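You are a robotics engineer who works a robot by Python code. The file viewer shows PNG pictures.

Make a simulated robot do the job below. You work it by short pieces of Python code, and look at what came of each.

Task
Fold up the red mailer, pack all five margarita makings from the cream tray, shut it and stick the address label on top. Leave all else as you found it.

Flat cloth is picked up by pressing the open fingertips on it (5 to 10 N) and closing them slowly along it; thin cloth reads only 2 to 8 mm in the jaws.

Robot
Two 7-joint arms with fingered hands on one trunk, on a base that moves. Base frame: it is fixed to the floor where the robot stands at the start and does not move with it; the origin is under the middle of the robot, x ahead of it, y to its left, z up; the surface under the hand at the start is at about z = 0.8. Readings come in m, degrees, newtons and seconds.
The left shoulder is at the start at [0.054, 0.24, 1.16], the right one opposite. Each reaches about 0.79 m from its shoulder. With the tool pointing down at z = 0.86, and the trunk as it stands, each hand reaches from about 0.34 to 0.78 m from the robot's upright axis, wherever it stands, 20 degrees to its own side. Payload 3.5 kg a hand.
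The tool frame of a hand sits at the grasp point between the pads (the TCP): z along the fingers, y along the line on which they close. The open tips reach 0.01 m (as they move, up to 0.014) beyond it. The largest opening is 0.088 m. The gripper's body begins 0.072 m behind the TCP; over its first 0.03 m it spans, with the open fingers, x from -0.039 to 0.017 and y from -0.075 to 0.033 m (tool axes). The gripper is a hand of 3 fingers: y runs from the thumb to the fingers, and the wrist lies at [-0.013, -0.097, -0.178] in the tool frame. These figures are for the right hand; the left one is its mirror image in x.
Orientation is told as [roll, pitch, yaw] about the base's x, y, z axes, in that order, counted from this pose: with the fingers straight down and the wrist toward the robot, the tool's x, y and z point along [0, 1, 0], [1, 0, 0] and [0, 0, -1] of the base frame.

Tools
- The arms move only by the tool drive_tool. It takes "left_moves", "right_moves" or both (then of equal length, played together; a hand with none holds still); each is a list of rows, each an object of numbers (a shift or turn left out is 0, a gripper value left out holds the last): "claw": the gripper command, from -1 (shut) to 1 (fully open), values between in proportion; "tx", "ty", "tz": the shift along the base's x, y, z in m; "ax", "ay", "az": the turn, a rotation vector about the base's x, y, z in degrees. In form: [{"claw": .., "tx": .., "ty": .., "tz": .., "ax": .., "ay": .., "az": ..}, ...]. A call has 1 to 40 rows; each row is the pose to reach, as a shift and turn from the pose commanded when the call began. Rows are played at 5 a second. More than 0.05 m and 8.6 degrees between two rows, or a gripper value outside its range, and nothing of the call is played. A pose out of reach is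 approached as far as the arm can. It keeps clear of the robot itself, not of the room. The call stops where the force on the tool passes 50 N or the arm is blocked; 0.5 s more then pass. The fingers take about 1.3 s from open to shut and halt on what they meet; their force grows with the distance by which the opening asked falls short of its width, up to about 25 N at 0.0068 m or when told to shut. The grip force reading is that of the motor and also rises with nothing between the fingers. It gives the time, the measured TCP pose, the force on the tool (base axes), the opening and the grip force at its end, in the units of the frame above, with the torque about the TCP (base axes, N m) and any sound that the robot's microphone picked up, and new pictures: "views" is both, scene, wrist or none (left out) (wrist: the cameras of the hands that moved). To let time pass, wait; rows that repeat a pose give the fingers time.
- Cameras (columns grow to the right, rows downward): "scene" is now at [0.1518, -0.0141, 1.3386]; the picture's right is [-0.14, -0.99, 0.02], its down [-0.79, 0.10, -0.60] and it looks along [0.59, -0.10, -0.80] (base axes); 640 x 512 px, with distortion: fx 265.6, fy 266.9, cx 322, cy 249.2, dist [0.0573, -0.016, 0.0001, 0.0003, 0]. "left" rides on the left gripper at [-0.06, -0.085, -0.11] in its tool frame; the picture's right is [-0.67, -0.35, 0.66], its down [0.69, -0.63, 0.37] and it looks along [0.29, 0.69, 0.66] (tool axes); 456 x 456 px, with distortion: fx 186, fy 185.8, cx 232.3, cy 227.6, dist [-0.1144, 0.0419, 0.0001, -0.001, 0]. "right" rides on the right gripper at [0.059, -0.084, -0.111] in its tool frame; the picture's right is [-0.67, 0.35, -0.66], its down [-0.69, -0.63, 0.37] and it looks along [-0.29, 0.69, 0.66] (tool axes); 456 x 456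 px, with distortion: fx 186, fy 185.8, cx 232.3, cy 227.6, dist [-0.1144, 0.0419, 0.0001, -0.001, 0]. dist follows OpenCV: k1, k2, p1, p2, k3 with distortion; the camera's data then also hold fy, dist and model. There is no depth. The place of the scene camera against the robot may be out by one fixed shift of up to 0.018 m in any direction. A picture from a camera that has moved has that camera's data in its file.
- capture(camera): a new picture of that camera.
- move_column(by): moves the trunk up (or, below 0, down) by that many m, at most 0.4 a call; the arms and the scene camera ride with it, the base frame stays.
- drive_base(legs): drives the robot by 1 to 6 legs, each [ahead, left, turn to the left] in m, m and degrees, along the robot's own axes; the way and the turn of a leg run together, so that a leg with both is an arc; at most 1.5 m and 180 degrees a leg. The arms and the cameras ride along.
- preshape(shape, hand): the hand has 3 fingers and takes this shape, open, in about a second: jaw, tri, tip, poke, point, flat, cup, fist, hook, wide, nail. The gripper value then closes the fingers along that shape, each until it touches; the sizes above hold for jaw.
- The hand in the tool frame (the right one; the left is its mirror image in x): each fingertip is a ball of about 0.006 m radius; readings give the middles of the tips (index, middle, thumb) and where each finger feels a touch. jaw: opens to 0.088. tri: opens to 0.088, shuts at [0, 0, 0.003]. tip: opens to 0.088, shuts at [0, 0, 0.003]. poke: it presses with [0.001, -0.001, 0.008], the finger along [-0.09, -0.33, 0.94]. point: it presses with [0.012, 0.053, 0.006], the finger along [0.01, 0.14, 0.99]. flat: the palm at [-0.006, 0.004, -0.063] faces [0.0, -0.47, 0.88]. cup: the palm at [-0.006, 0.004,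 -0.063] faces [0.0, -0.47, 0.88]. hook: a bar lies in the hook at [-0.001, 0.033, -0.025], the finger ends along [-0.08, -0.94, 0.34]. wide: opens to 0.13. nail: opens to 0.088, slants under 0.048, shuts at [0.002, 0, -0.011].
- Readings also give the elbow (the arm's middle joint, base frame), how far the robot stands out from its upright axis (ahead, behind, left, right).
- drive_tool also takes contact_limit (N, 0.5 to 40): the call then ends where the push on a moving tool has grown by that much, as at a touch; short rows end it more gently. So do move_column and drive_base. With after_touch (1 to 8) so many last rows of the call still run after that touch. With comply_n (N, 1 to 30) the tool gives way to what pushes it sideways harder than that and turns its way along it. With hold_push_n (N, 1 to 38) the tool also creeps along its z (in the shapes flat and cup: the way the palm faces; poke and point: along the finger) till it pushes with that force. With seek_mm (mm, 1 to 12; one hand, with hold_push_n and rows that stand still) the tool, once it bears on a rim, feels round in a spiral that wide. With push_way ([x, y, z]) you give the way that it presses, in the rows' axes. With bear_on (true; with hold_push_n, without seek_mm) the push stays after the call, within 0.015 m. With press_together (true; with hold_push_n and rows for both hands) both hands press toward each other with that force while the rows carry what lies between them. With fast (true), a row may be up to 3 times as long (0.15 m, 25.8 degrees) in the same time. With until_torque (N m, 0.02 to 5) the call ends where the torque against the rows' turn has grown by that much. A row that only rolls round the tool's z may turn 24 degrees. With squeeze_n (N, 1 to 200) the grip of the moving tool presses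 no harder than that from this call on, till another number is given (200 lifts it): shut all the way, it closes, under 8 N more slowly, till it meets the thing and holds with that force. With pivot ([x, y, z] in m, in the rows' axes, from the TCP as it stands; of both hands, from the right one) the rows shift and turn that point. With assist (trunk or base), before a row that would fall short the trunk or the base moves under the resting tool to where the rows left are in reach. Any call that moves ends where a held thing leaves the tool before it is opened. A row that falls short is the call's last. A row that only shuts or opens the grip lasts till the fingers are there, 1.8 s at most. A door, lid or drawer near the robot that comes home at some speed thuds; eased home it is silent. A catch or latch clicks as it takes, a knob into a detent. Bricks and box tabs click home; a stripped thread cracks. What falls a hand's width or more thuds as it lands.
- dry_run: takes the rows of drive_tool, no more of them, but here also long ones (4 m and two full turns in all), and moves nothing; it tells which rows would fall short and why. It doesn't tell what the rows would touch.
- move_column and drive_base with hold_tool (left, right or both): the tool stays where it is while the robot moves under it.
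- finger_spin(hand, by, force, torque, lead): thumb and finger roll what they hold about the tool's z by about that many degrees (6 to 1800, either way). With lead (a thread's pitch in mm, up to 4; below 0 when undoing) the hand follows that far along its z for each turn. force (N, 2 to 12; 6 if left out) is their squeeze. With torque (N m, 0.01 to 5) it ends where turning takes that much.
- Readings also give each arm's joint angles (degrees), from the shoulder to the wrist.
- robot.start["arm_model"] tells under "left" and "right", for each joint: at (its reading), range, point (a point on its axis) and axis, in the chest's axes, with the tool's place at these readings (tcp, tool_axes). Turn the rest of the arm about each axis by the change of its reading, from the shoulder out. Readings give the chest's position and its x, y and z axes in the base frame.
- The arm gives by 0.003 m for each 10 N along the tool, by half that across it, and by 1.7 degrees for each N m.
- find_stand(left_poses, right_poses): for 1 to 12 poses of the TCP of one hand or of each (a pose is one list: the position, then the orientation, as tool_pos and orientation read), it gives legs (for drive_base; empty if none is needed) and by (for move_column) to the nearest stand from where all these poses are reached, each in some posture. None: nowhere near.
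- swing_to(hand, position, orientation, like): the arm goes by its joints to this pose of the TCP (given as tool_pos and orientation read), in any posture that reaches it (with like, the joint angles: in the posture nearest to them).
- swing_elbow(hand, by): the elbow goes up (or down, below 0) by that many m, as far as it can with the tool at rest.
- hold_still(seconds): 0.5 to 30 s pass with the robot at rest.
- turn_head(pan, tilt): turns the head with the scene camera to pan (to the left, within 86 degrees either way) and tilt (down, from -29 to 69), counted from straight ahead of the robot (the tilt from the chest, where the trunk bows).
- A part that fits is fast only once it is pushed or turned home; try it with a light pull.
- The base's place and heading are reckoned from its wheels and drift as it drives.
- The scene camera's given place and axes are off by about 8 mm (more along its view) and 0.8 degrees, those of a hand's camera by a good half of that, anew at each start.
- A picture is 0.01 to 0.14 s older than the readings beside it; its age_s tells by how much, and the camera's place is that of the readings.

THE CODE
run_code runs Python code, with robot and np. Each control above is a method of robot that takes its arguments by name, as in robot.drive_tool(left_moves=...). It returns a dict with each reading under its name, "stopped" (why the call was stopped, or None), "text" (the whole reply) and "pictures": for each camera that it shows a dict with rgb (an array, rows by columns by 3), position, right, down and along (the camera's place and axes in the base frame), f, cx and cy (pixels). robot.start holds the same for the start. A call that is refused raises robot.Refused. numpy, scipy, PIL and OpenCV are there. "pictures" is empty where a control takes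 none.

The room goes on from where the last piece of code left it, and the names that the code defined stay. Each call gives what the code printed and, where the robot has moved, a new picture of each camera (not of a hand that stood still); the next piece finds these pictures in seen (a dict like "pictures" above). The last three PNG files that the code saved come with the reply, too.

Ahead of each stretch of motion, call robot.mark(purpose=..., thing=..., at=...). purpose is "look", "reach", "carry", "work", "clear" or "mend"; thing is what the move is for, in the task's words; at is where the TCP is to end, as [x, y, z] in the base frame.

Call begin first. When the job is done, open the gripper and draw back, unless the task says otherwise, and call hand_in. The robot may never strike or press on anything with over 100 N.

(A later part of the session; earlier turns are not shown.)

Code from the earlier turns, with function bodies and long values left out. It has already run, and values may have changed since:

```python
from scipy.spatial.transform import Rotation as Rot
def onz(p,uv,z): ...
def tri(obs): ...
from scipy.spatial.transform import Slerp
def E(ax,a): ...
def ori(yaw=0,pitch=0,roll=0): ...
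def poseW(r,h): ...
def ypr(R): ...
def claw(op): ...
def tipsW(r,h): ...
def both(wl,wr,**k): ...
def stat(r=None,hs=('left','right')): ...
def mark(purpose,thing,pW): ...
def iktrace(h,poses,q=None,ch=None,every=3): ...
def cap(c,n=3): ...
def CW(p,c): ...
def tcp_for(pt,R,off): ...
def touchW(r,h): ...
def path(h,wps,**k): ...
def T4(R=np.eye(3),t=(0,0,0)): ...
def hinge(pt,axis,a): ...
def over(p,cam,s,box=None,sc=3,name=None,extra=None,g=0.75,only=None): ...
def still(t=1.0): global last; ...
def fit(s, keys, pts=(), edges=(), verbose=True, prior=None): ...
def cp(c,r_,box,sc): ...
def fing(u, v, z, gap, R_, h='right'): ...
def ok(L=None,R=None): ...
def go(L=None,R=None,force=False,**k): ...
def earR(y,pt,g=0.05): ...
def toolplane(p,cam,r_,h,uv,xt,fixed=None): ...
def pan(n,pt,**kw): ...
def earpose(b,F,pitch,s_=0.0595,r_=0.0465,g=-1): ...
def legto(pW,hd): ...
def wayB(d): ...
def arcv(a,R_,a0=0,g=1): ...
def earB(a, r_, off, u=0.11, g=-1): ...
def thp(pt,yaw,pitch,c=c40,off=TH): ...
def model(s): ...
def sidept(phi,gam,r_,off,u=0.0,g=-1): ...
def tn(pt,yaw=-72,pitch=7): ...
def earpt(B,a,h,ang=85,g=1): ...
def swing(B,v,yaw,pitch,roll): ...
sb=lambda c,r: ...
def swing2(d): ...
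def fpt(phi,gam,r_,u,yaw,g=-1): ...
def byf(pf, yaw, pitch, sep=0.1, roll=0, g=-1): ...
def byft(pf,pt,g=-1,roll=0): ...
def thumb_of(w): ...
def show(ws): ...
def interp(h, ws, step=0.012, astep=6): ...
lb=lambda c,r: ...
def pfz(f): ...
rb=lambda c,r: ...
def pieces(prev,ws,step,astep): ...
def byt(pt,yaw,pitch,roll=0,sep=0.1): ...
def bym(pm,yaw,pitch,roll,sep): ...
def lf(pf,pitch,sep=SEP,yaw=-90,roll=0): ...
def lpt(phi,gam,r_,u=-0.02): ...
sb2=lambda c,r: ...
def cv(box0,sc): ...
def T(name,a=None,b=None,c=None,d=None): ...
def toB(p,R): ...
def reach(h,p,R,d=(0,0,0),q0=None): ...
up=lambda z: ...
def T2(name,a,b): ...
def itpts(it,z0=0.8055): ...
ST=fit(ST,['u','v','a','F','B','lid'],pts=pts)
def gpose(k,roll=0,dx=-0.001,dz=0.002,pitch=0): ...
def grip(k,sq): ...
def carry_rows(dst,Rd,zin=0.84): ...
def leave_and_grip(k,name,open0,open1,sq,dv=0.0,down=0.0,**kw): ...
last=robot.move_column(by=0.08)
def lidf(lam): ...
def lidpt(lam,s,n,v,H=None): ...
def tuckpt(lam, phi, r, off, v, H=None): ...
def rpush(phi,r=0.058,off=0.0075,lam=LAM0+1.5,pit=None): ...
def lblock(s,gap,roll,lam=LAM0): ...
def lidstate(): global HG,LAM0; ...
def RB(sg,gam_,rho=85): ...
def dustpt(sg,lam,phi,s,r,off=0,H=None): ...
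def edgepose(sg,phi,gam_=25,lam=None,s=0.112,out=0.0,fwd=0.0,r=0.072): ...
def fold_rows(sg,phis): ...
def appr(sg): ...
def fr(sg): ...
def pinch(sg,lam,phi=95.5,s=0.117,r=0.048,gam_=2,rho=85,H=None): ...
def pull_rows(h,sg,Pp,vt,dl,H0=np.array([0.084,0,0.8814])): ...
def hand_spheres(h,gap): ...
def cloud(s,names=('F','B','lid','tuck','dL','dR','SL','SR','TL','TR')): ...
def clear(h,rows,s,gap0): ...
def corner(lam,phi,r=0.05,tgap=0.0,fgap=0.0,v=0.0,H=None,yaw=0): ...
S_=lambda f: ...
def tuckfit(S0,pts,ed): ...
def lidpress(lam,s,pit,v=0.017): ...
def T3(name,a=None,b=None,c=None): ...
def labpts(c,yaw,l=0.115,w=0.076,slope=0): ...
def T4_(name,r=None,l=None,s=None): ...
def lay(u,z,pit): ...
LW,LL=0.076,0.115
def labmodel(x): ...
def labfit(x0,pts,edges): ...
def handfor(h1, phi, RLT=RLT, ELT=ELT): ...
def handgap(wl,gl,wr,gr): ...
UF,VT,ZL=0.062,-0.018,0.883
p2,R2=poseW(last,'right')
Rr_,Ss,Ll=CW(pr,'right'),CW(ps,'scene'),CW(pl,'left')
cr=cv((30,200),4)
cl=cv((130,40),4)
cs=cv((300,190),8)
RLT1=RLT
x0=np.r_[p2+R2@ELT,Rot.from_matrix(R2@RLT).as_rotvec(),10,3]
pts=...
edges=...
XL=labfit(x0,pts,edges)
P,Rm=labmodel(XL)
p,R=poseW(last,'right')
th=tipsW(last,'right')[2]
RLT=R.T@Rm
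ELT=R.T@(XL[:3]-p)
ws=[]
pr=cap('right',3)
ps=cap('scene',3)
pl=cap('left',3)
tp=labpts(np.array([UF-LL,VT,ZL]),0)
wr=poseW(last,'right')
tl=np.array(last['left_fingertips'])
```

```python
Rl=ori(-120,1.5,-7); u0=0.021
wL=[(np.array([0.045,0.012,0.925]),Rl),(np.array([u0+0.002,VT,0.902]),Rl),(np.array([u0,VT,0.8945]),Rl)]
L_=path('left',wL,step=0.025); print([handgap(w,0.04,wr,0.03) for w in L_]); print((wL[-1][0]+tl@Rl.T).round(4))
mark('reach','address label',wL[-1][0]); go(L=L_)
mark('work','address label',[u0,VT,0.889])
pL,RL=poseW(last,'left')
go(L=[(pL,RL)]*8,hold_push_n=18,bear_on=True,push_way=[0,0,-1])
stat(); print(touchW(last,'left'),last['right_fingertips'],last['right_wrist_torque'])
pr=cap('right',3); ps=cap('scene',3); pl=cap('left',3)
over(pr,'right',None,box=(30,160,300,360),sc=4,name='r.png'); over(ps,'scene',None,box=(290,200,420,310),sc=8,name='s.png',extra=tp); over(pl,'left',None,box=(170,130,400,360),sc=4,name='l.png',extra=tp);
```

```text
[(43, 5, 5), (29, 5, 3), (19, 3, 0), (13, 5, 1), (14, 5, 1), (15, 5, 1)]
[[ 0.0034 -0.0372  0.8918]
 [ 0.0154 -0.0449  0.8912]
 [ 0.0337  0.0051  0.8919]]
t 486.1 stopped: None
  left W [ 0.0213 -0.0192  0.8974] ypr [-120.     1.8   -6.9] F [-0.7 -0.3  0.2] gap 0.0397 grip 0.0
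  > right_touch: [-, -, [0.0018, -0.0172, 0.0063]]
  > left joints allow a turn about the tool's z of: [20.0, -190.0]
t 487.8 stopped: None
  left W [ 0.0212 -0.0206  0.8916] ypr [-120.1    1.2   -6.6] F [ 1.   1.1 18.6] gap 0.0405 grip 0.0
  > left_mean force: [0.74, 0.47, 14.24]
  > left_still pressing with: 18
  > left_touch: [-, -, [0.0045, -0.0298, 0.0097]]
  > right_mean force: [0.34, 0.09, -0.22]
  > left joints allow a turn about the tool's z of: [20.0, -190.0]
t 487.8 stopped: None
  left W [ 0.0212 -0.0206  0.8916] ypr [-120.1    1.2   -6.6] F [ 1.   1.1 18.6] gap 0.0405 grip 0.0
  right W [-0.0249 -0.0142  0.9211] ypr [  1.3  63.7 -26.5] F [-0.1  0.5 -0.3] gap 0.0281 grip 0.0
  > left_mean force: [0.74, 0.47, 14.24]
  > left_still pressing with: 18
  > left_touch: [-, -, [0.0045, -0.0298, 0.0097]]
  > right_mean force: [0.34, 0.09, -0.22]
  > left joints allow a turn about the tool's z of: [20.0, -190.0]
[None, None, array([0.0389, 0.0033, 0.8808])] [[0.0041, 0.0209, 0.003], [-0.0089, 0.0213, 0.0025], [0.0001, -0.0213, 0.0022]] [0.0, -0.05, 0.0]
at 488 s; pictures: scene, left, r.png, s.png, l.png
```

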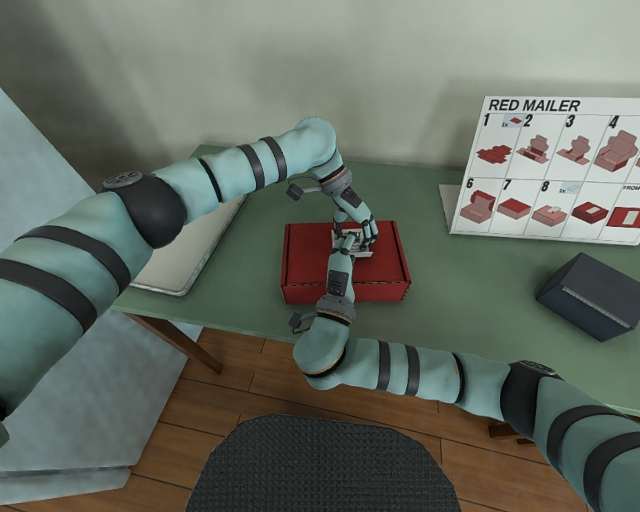

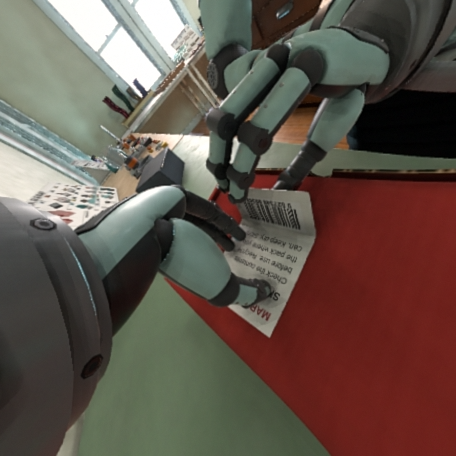

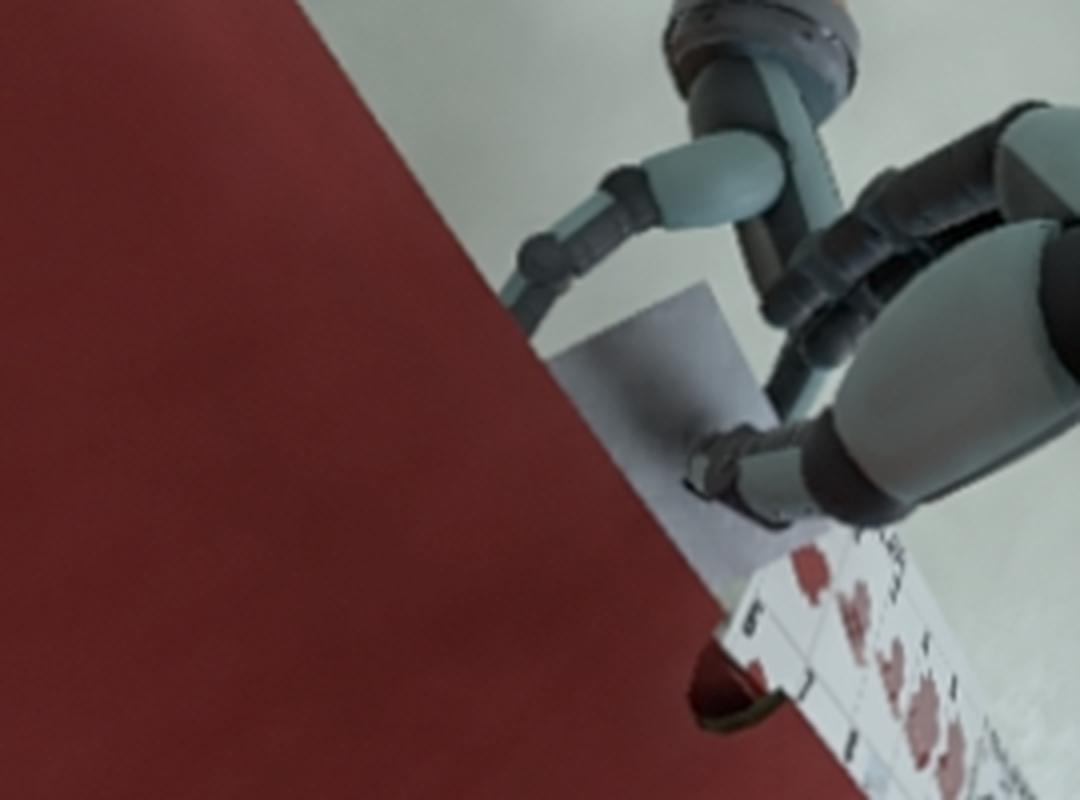

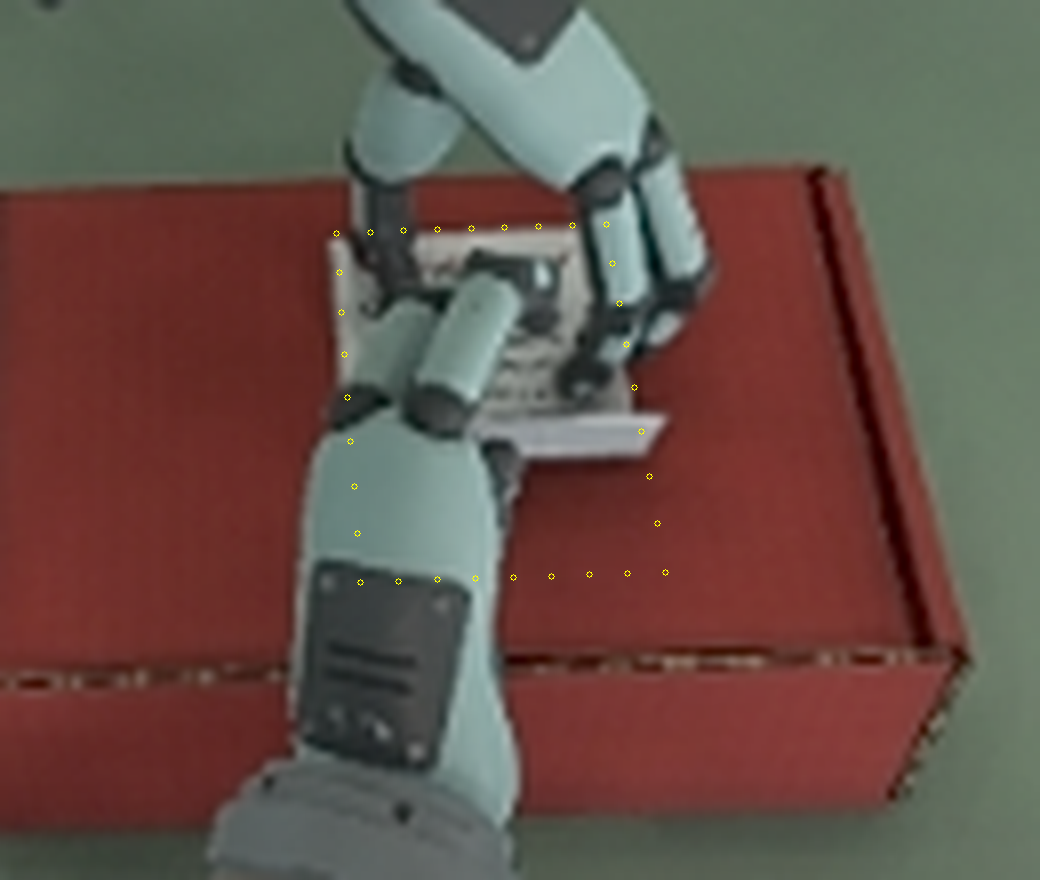

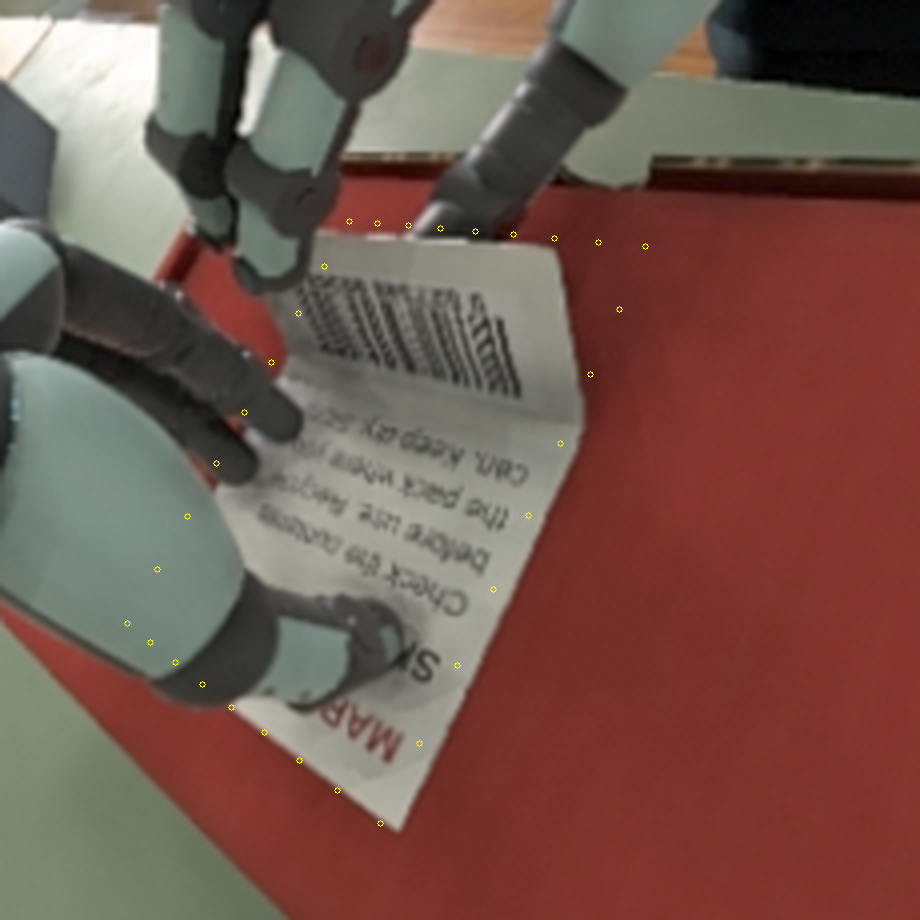

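```python
pL,RL=poseW(last,'left')
rows=[(pL,ori(-120,1.2-4.2*t,-6.6+2.5*t)) for t in (0.33,0.67,1)]; rows+=[rows[-1]]*4
mark('work','address label',pL)
go(L=rows,hold_push_n=18,bear_on=True,push_way=[0,0,-1])
stat(); print(touchW(last,'left'),last['right_fingertips'],last['right_wrist_torque'],last['left_wrist_torque'])
pr=cap('right',3); ps=cap('scene',3); pl=cap('left',3)
over(pr,'right',None,box=(130,200,280,330),sc=6,name='r.png'); over(pl,'left',None,box=(170,130,400,360),sc=4,name='l.png',extra=tp);
```

```text
t 489.4 stopped: None
  left W [ 0.02   -0.0211  0.8908] ypr [-119.8   -1.7   -3.7] F [-1.7 -1.  17.5] gap 0.0391 grip 0.0
  > left_mean force: [-0.78, -1.78, 17.29]
  > left_still pressing with: 18
  > left_touch: [-, [0.0129, 0.0229, 0.0092], -]
  > right_mean force: [-0.11, 0.0, -0.05]
  > left joints allow a turn about the tool's z of: [30.0, -180.0]
t 489.4 stopped: None
  left W [ 0.02   -0.0211  0.8908] ypr [-119.8   -1.7   -3.7] F [-1.7 -1.  17.5] gap 0.0391 grip 0.0
  right W [-0.0253 -0.0146  0.9214] ypr [  1.3  63.8 -26.5] F [ 0.7 -1.   0.2] gap 0.0281 grip 0.0
  > left_mean force: [-0.78, -1.78, 17.29]
  > left_still pressing with: 18
  > left_touch: [-, [0.0129, 0.0229, 0.0092], -]
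  > right_mean force: [-0.11, 0.0, -0.05]
  > left joints allow a turn about the tool's z of: [30.0, -180.0]
[None, array([ 0.0194, -0.0468,  0.8801]), None] [[0.0041, 0.0209, 0.003], [-0.0089, 0.0213, 0.0025], [0.0001, -0.0213, 0.0022]] [0.02, -0.02, -0.02] [-0.47, 0.0, -0.03]
at 489 s; pictures: scene, r.png, l.png
```

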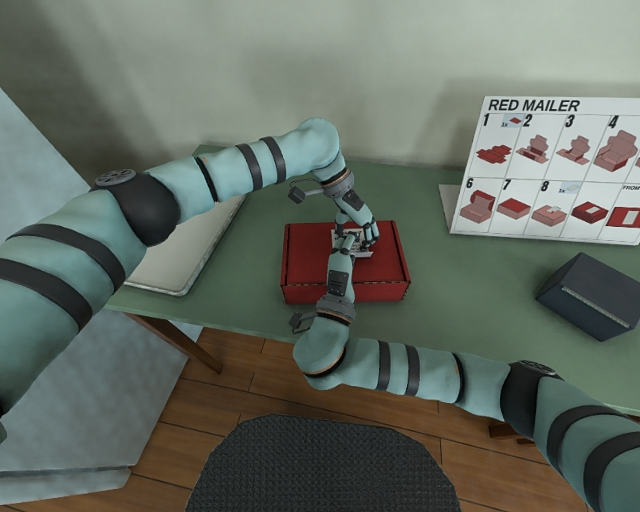

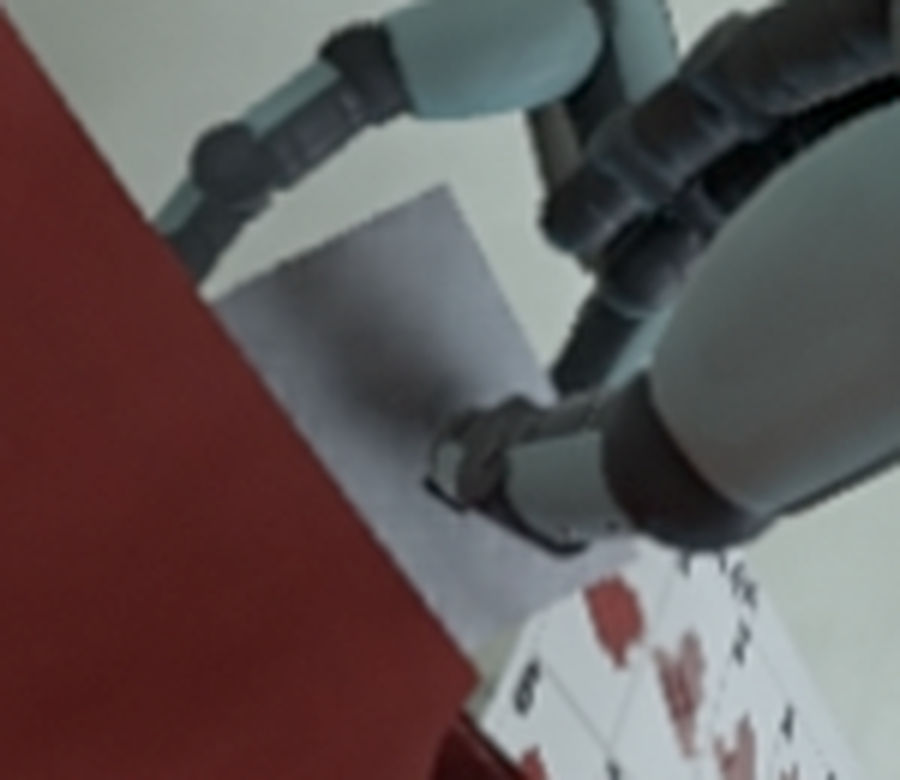

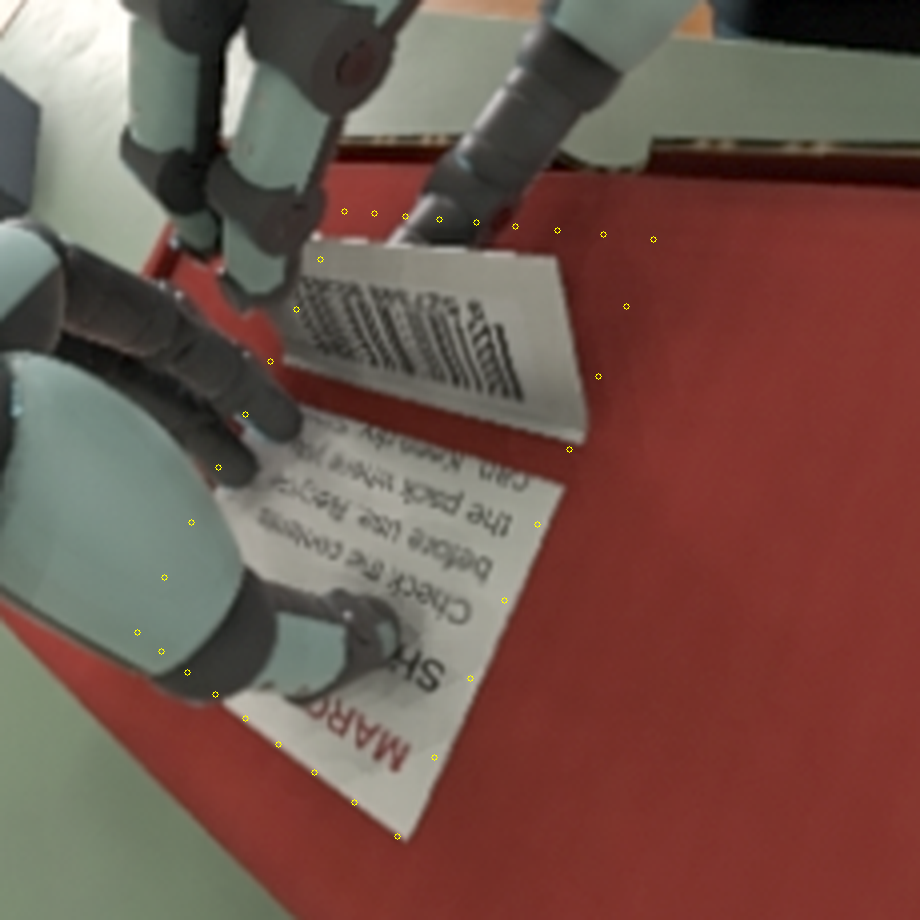

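```python
Rr_,Ss,Ll=CW(pr,'right'),CW(ps,'scene'),CW(pl,'left')
cr=cv((130,200),6); cl=cv((170,130),4)
a_=tri([(Rr_,cr(445,185)),(Ll,cl(557,258))]); b_=tri([(Rr_,cr(640,553)),(Ll,cl(305,237))]); print(a_,b_)
h_=onz(Ll,cl(585,443),0.8795); g_=onz(Ll,cl(283,358),0.8795); print(h_,g_,onz(Ll,cl(408,841),0.881))
nrm=np.cross(g_-h_,a_[0]-h_); nrm/=np.linalg.norm(nrm); th=tipsW(last,'right')[2]
print('normal',nrm,'slope',np.degrees(np.arccos(abs(nrm[2]))),'thumb',th,'dist',(th-h_)@nrm)
```

```text
(array([-0.0297,  0.0198,  0.913 ]), [0.0008975338951389241, 0.0008975338951387503]) (array([-0.0347, -0.042 ,  0.9076]), [0.003116327221480853, 0.003116327221480893])
[-0.0127  0.0208  0.8795] [-0.0124 -0.0562  0.8795] [0.0622 0.0212 0.881 ]
normal [-0.891  -0.0027 -0.4541] slope 62.994782664298135 thumb [-0.0329 -0.0156  0.9014] dist 0.008138897803527662
at 489 s; pictures: none, as the robot has not moved
```

```python
p,R=poseW(last,'right')
rows=[(p+np.array([-0.014,0,-0.002])*t,E('y',4*t)@R) for t in (0.33,0.67,1)]; rows+=[rows[-1]]
mark('clear','address label',rows[-1][0])
go(R=rows,contact_limit=4)
stat(); print(touchW(last,'left'),last['right_fingertips'],last['right_touch'],tipsW(last,'right')[2])
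pr=cap('right',3); ps=cap('scene',3); pl=cap('left',3)
over(pr,'right',None,box=(130,200,280,330),sc=6,name='r.png'); over(pl,'left',None,box=(170,130,400,360),sc=4,name='l.png',extra=tp); over(ps,'scene',None,box=(290,200,420,310),sc=8,name='s.png',extra=tp);
```

```text
t 491.2 stopped: None
  right W [-0.036  -0.0138  0.9195] ypr [  1.1  59.6 -26.1] F [0.3 0.3 0.3] gap 0.0281 grip 0.1
  > left_still pressing with: 18
  > left_touch: [-, [0.0125, 0.0241, 0.009], -]
  > right joints allow a turn about the tool's z of: [40.0, -250.0]
t 491.2 stopped: None
  left W [ 0.0208 -0.0205  0.8912] ypr [-119.7   -1.6   -3.6] F [ 0.4  0.7 19.4] gap 0.0395 grip 0.1
  right W [-0.036  -0.0138  0.9195] ypr [  1.1  59.6 -26.1] F [0.3 0.3 0.3] gap 0.0281 grip 0.1
  > left_still pressing with: 18
  > left_touch: [-, [0.0125, 0.0241, 0.009], -]
  > right joints allow a turn about the tool's z of: [40.0, -250.0]
Traceback (most recent call last):
  File "code235", line 5, in <module>
    stat(); print(touchW(last,'left'),last['right_fingertips'],last['right_touch'],tipsW(last,'right')[2])
                                                               ~~~~^^^^^^^^^^^^^^^
KeyError: 'right_touch'
at 491 s; pictures: scene, right
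```

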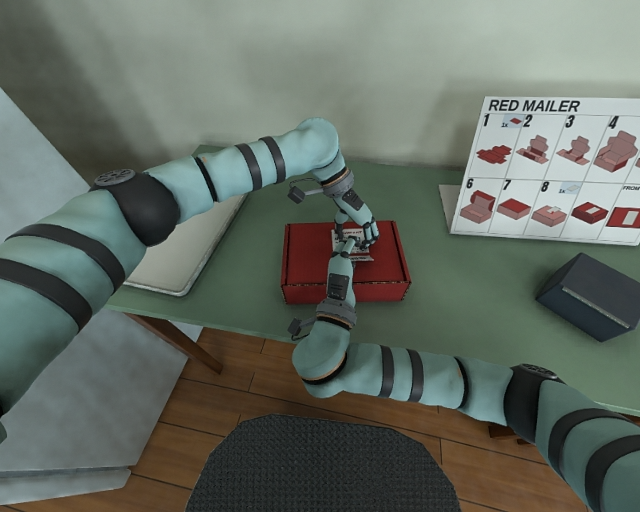

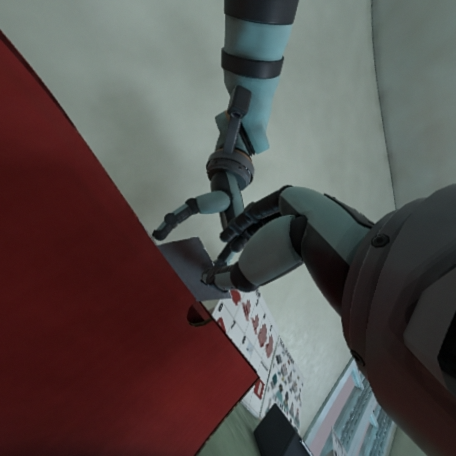

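```python
print(last['right_fingertips'],tipsW(last,'right')[2])
pr=cap('right',3); ps=cap('scene',3); pl=cap('left',3)
over(pr,'right',None,box=(130,200,280,330),sc=6,name='r.png'); over(pl,'left',None,box=(170,130,400,360),sc=4,name='l.png',extra=tp); over(ps,'scene',None,box=(290,200,420,310),sc=8,name='s.png',extra=tp);
```

```text
[[0.0041, 0.0209, 0.003], [-0.0089, 0.0213, 0.0025], [0.0001, -0.0213, 0.0022]] [-0.045  -0.0149  0.9001]
at 491 s; pictures: r.png, l.png, s.png
```

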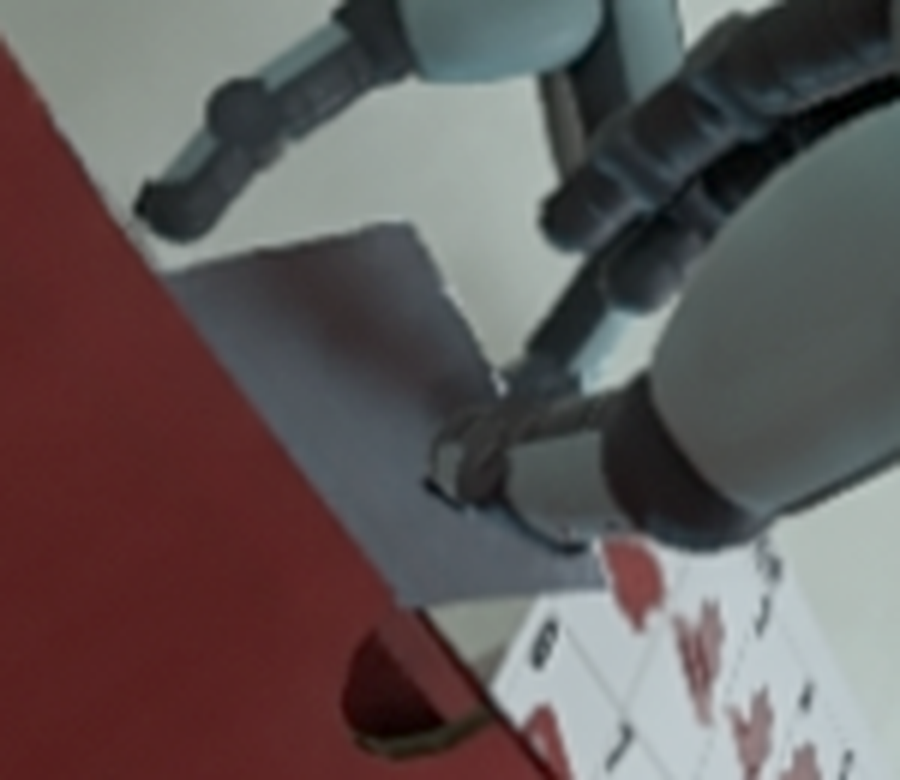

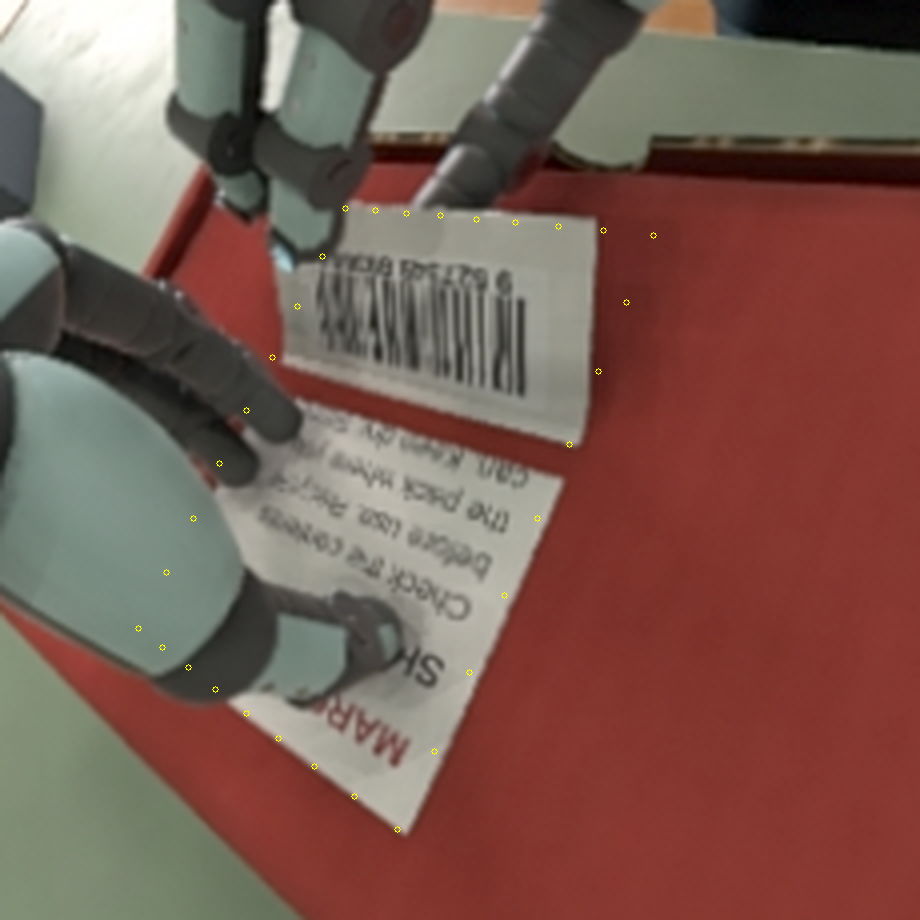

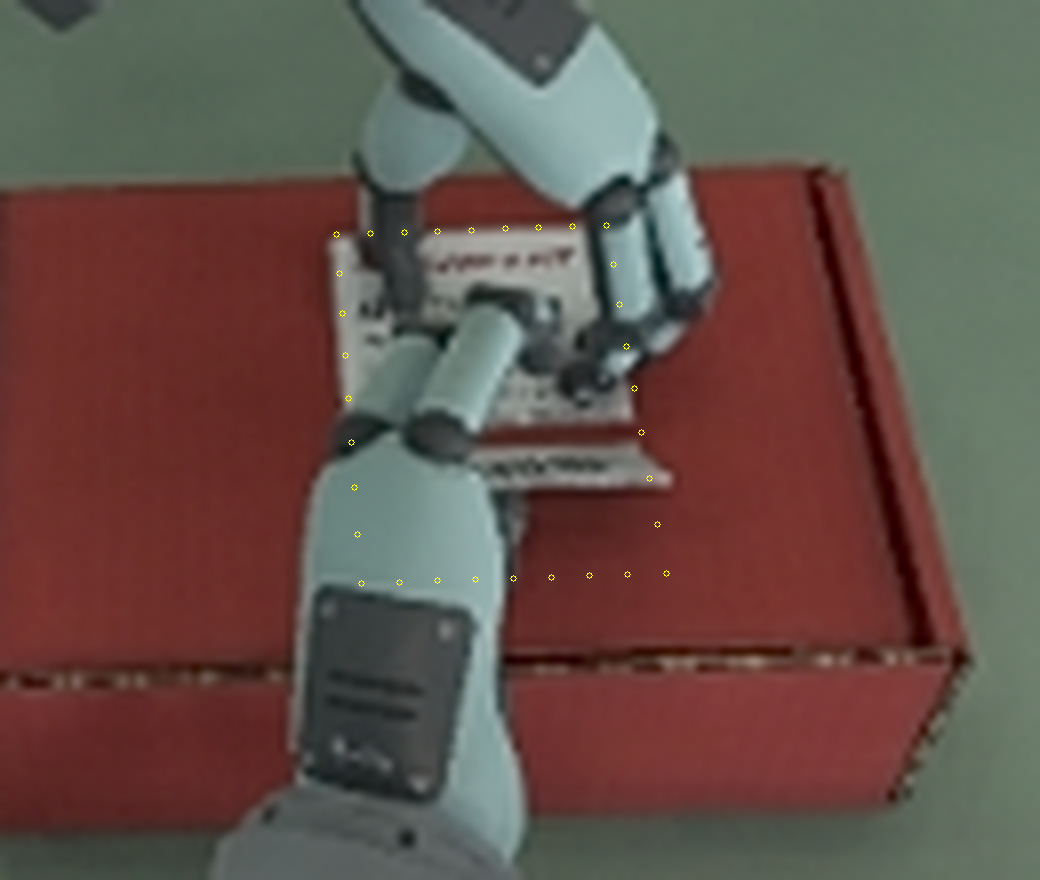

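```python
p,R=poseW(last,'right')
rows=[(p+np.array([-0.03,-0.004,0.003])*t,E('y',3*t)@R) for t in (0.2,0.4,0.6,0.8,1)]
clear('right',rows,ST,0.03)
mark('clear','address label',rows[-1][0])
go(R=rows,contact_limit=3)
pr=cap('right',3); ps=cap('scene',3); pl=cap('left',3)
over(pr,'right',None,box=(100,180,280,330),sc=5,name='r.png'); over(pl,'left',None,box=(170,130,400,360),sc=4,name='l.png',extra=tp); over(ps,'scene',None,box=(290,200,420,310),sc=8,name='s.png',extra=tp);
```

```text
right 11:lid/2 12:lid/2 13:lid/2 13:lid/2 14:tuck/2
t 492.8 stopped: None
  right W [-0.0669 -0.0189  0.9216] ypr [  0.7  56.7 -26.1] F [-0.5  0.3  0. ] gap 0.0281 grip 0.1
  > left_still pressing with: 18
  > left_touch: [-, [0.0128, 0.0256, 0.0085], -]
  > right joints allow a turn about the tool's z of: [40.0, -250.0]
at 493 s; pictures: scene, right, r.png, l.png, s.png
```

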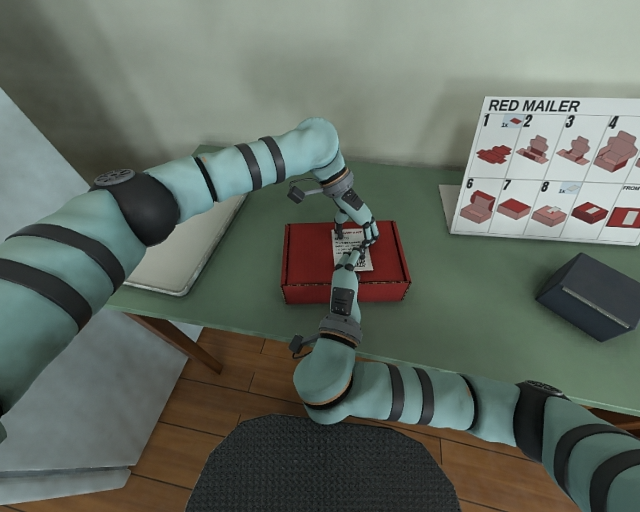

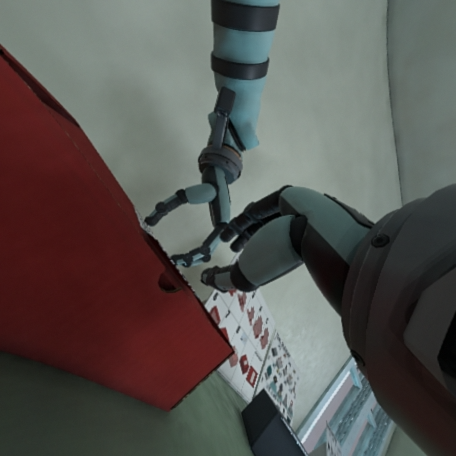

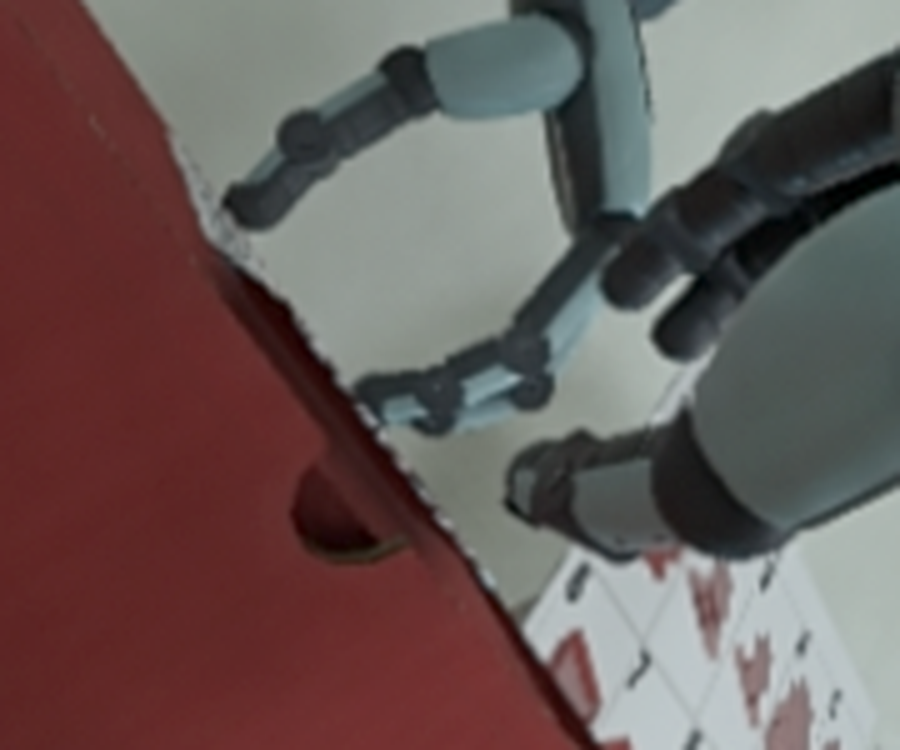

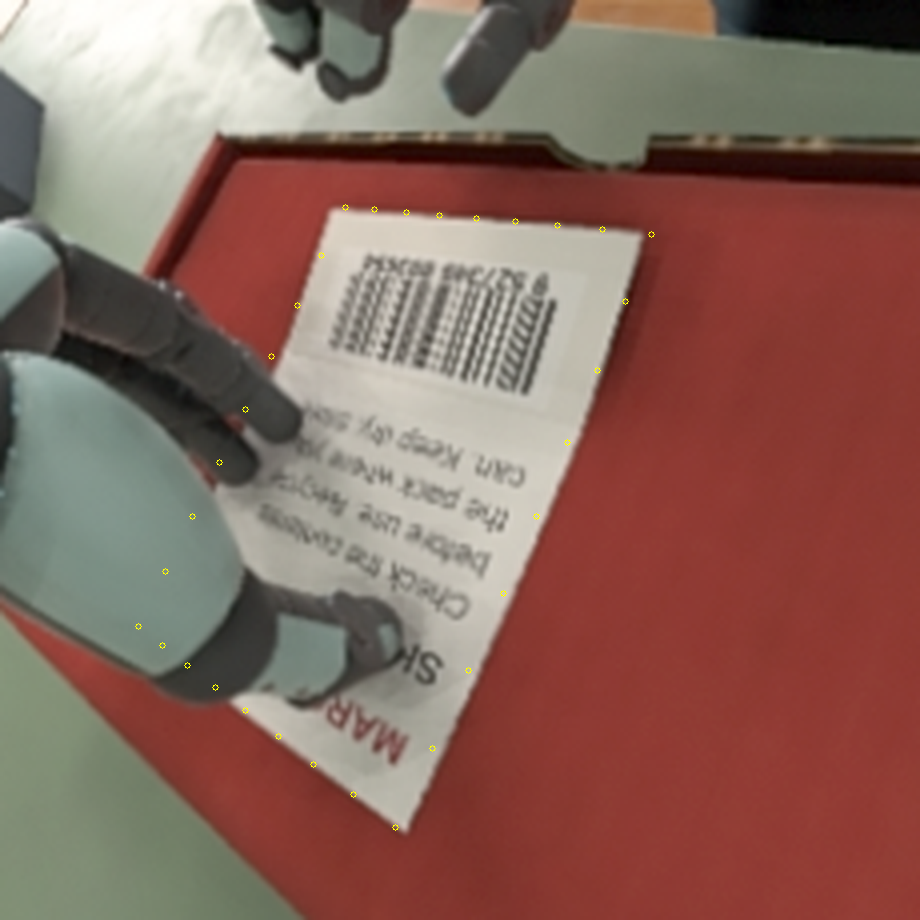

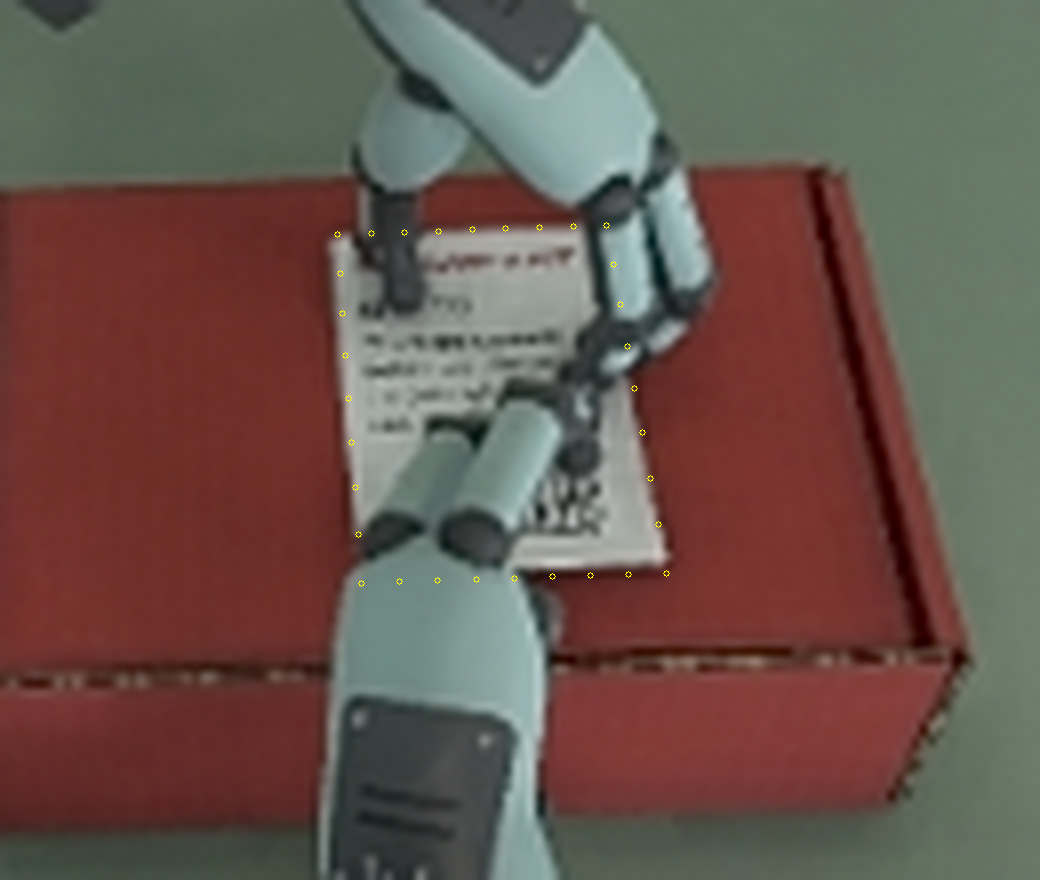

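```python
pL,RL=poseW(last,'left'); p,R=poseW(last,'right')
MID=np.array([0.0125,0.0245,0.009]); Rl=ori(-115,-4.5,-4)
def dab(u,z): return (tcp_for([u,VT,z],Rl,MID),Rl)
wL=[(pL+[0,0,0.014],None),dab(-0.015,0.899),dab(-0.033,0.893),dab(-0.033,0.882)]
wR=[(p+[-0.004,-0.05,0.025],Slerp([0,1],Rot.from_matrix([R,ori(10,55,0)]))(0.25).as_matrix(),claw(0.05)),(np.array([-0.055,-0.25,1.0]),ori(10,55,0),claw(0.08))]
L_,R_=both(wL,wR,step=0.03)
print(len(L_),[handgap(a,0.04,b,0.06) for a,b in zip(L_,R_)]); clear('right',R_,ST,0.03); print(np.array([w[0]+w[1]@MID for w in L_]).round(3)); print(ok(L_,R_)); iktrace('right',R_)
```

```text
9 [(33, 7, 0), (38, 5, 0), (55, 5, 0), (83, 6, 0), (111, 6, 0), (140, 6, 0), (167, 6, 2), (192, 6, 2), (205, 6, 2)]
right 16:F/2 30:tuck/2 32:F/2 42:SR/2 58:SR/2 82:SR/2 109:SR/2 132:SR/2 144:SR/2
[[ 0.019 -0.047  0.889]
 [ 0.019 -0.046  0.896]
 [ 0.013 -0.039  0.898]
 [ 0.003 -0.028  0.899]
 [-0.008 -0.02   0.899]
 [-0.02  -0.018  0.899]
 [-0.032 -0.018  0.894]
 [-0.033 -0.018  0.888]
 [-0.033 -0.018  0.882]]
True
   right 0 [-0.069 -0.036  0.931] [  37.   21.  -75.  118.  -20. -126.  109.] err 0.0 0.0 elbow [-0.31 -0.26  0.91]
   right 3 [-0.07  -0.122  0.966] [  39.   50.  -73.  138.  -15. -109.  114.] err 0.0 0.0 elbow [-0.32 -0.39  0.99]
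   right 6 [-0.062 -0.212  0.993] [ 42.  83. -72. 141. -26. -75. 133.] err 0.0 0.0 elbow [-0.39 -0.47  1.13]
   right 8 [-0.055 -0.25   1.   ] [ 42.  93. -71. 136. -38. -62. 147.] err 0.0 0.0 elbow [-0.41 -0.48  1.17]
at 493 s; pictures: scene
```

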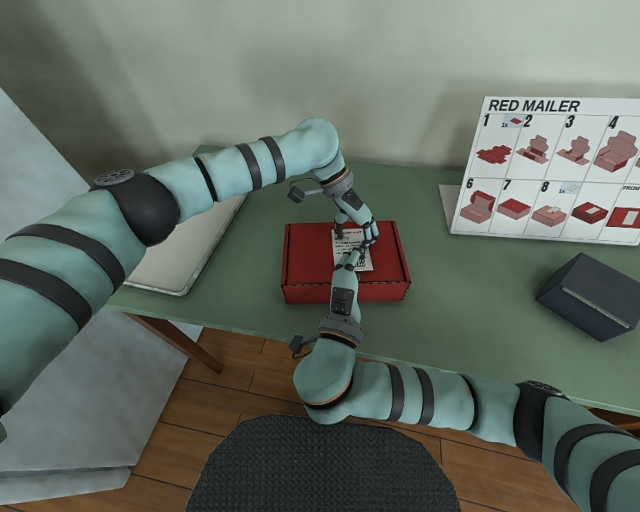

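```python
wL=[(pL+[0,0,0.018],None),dab(-0.015,0.903),dab(-0.033,0.897),dab(-0.033,0.887)]
L_,R_=both(wL,wR,step=0.03)
mark('reach','address label',wL[-1][0]); go(L_,R_)
pL,RL=poseW(last,'left'); print(pL+RL@MID)
mark('work','address label',pL-[0,0,0.003])
go(L=[(pL,RL)]*9,hold_push_n=14,push_way=[0,0,-1])
print(touchW(last,'left'))
ps=cap('scene',3); pl=cap('left',3)
over(pl,'left',None,box=(130,150,420,440),sc=3,name='l.png',extra=tp); over(ps,'scene',None,box=(270,200,430,320),sc=6,name='s.png',extra=tp);
```

```text
t 495.6 stopped: None
  left W [-0.0346  0.0052  0.8927] ypr [-115.4   -5.2   -4.6] F [-0.2 -1.   2.9] gap 0.0406 grip 0.0
  right W [-0.0561 -0.2496  1.0001] ypr [10.2 55.   0.2] F [-0.4 -0.2  0.4] gap 0.0789 grip 0.1
  > left_touch: [-, [0.0134, 0.0244, 0.0098], -]
  > left joints allow a turn about the tool's z of: [70.0, -140.0]
  > right joints allow a turn about the tool's z of: [130.0, -70.0]
[-0.0341 -0.021   0.8805]
t 497.6 stopped: None
  left W [-0.0349  0.0051  0.8918] ypr [-115.3   -4.6   -4.2] F [ 0.1 -0.6 14.8] gap 0.04 grip 0.0
  > left_mean force: [-0.4, -1.57, 12.11]
  > left_touch: [-, [0.0129, 0.0232, 0.0094], -]
  > right_mean force: [-0.02, -0.17, -0.19]
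  > left joints allow a turn about the tool's z of: [70.0, -140.0]
[None, array([-0.0334, -0.0203,  0.8797]), None]
at 498 s; pictures: scene, right, left, l.png, s.png
```

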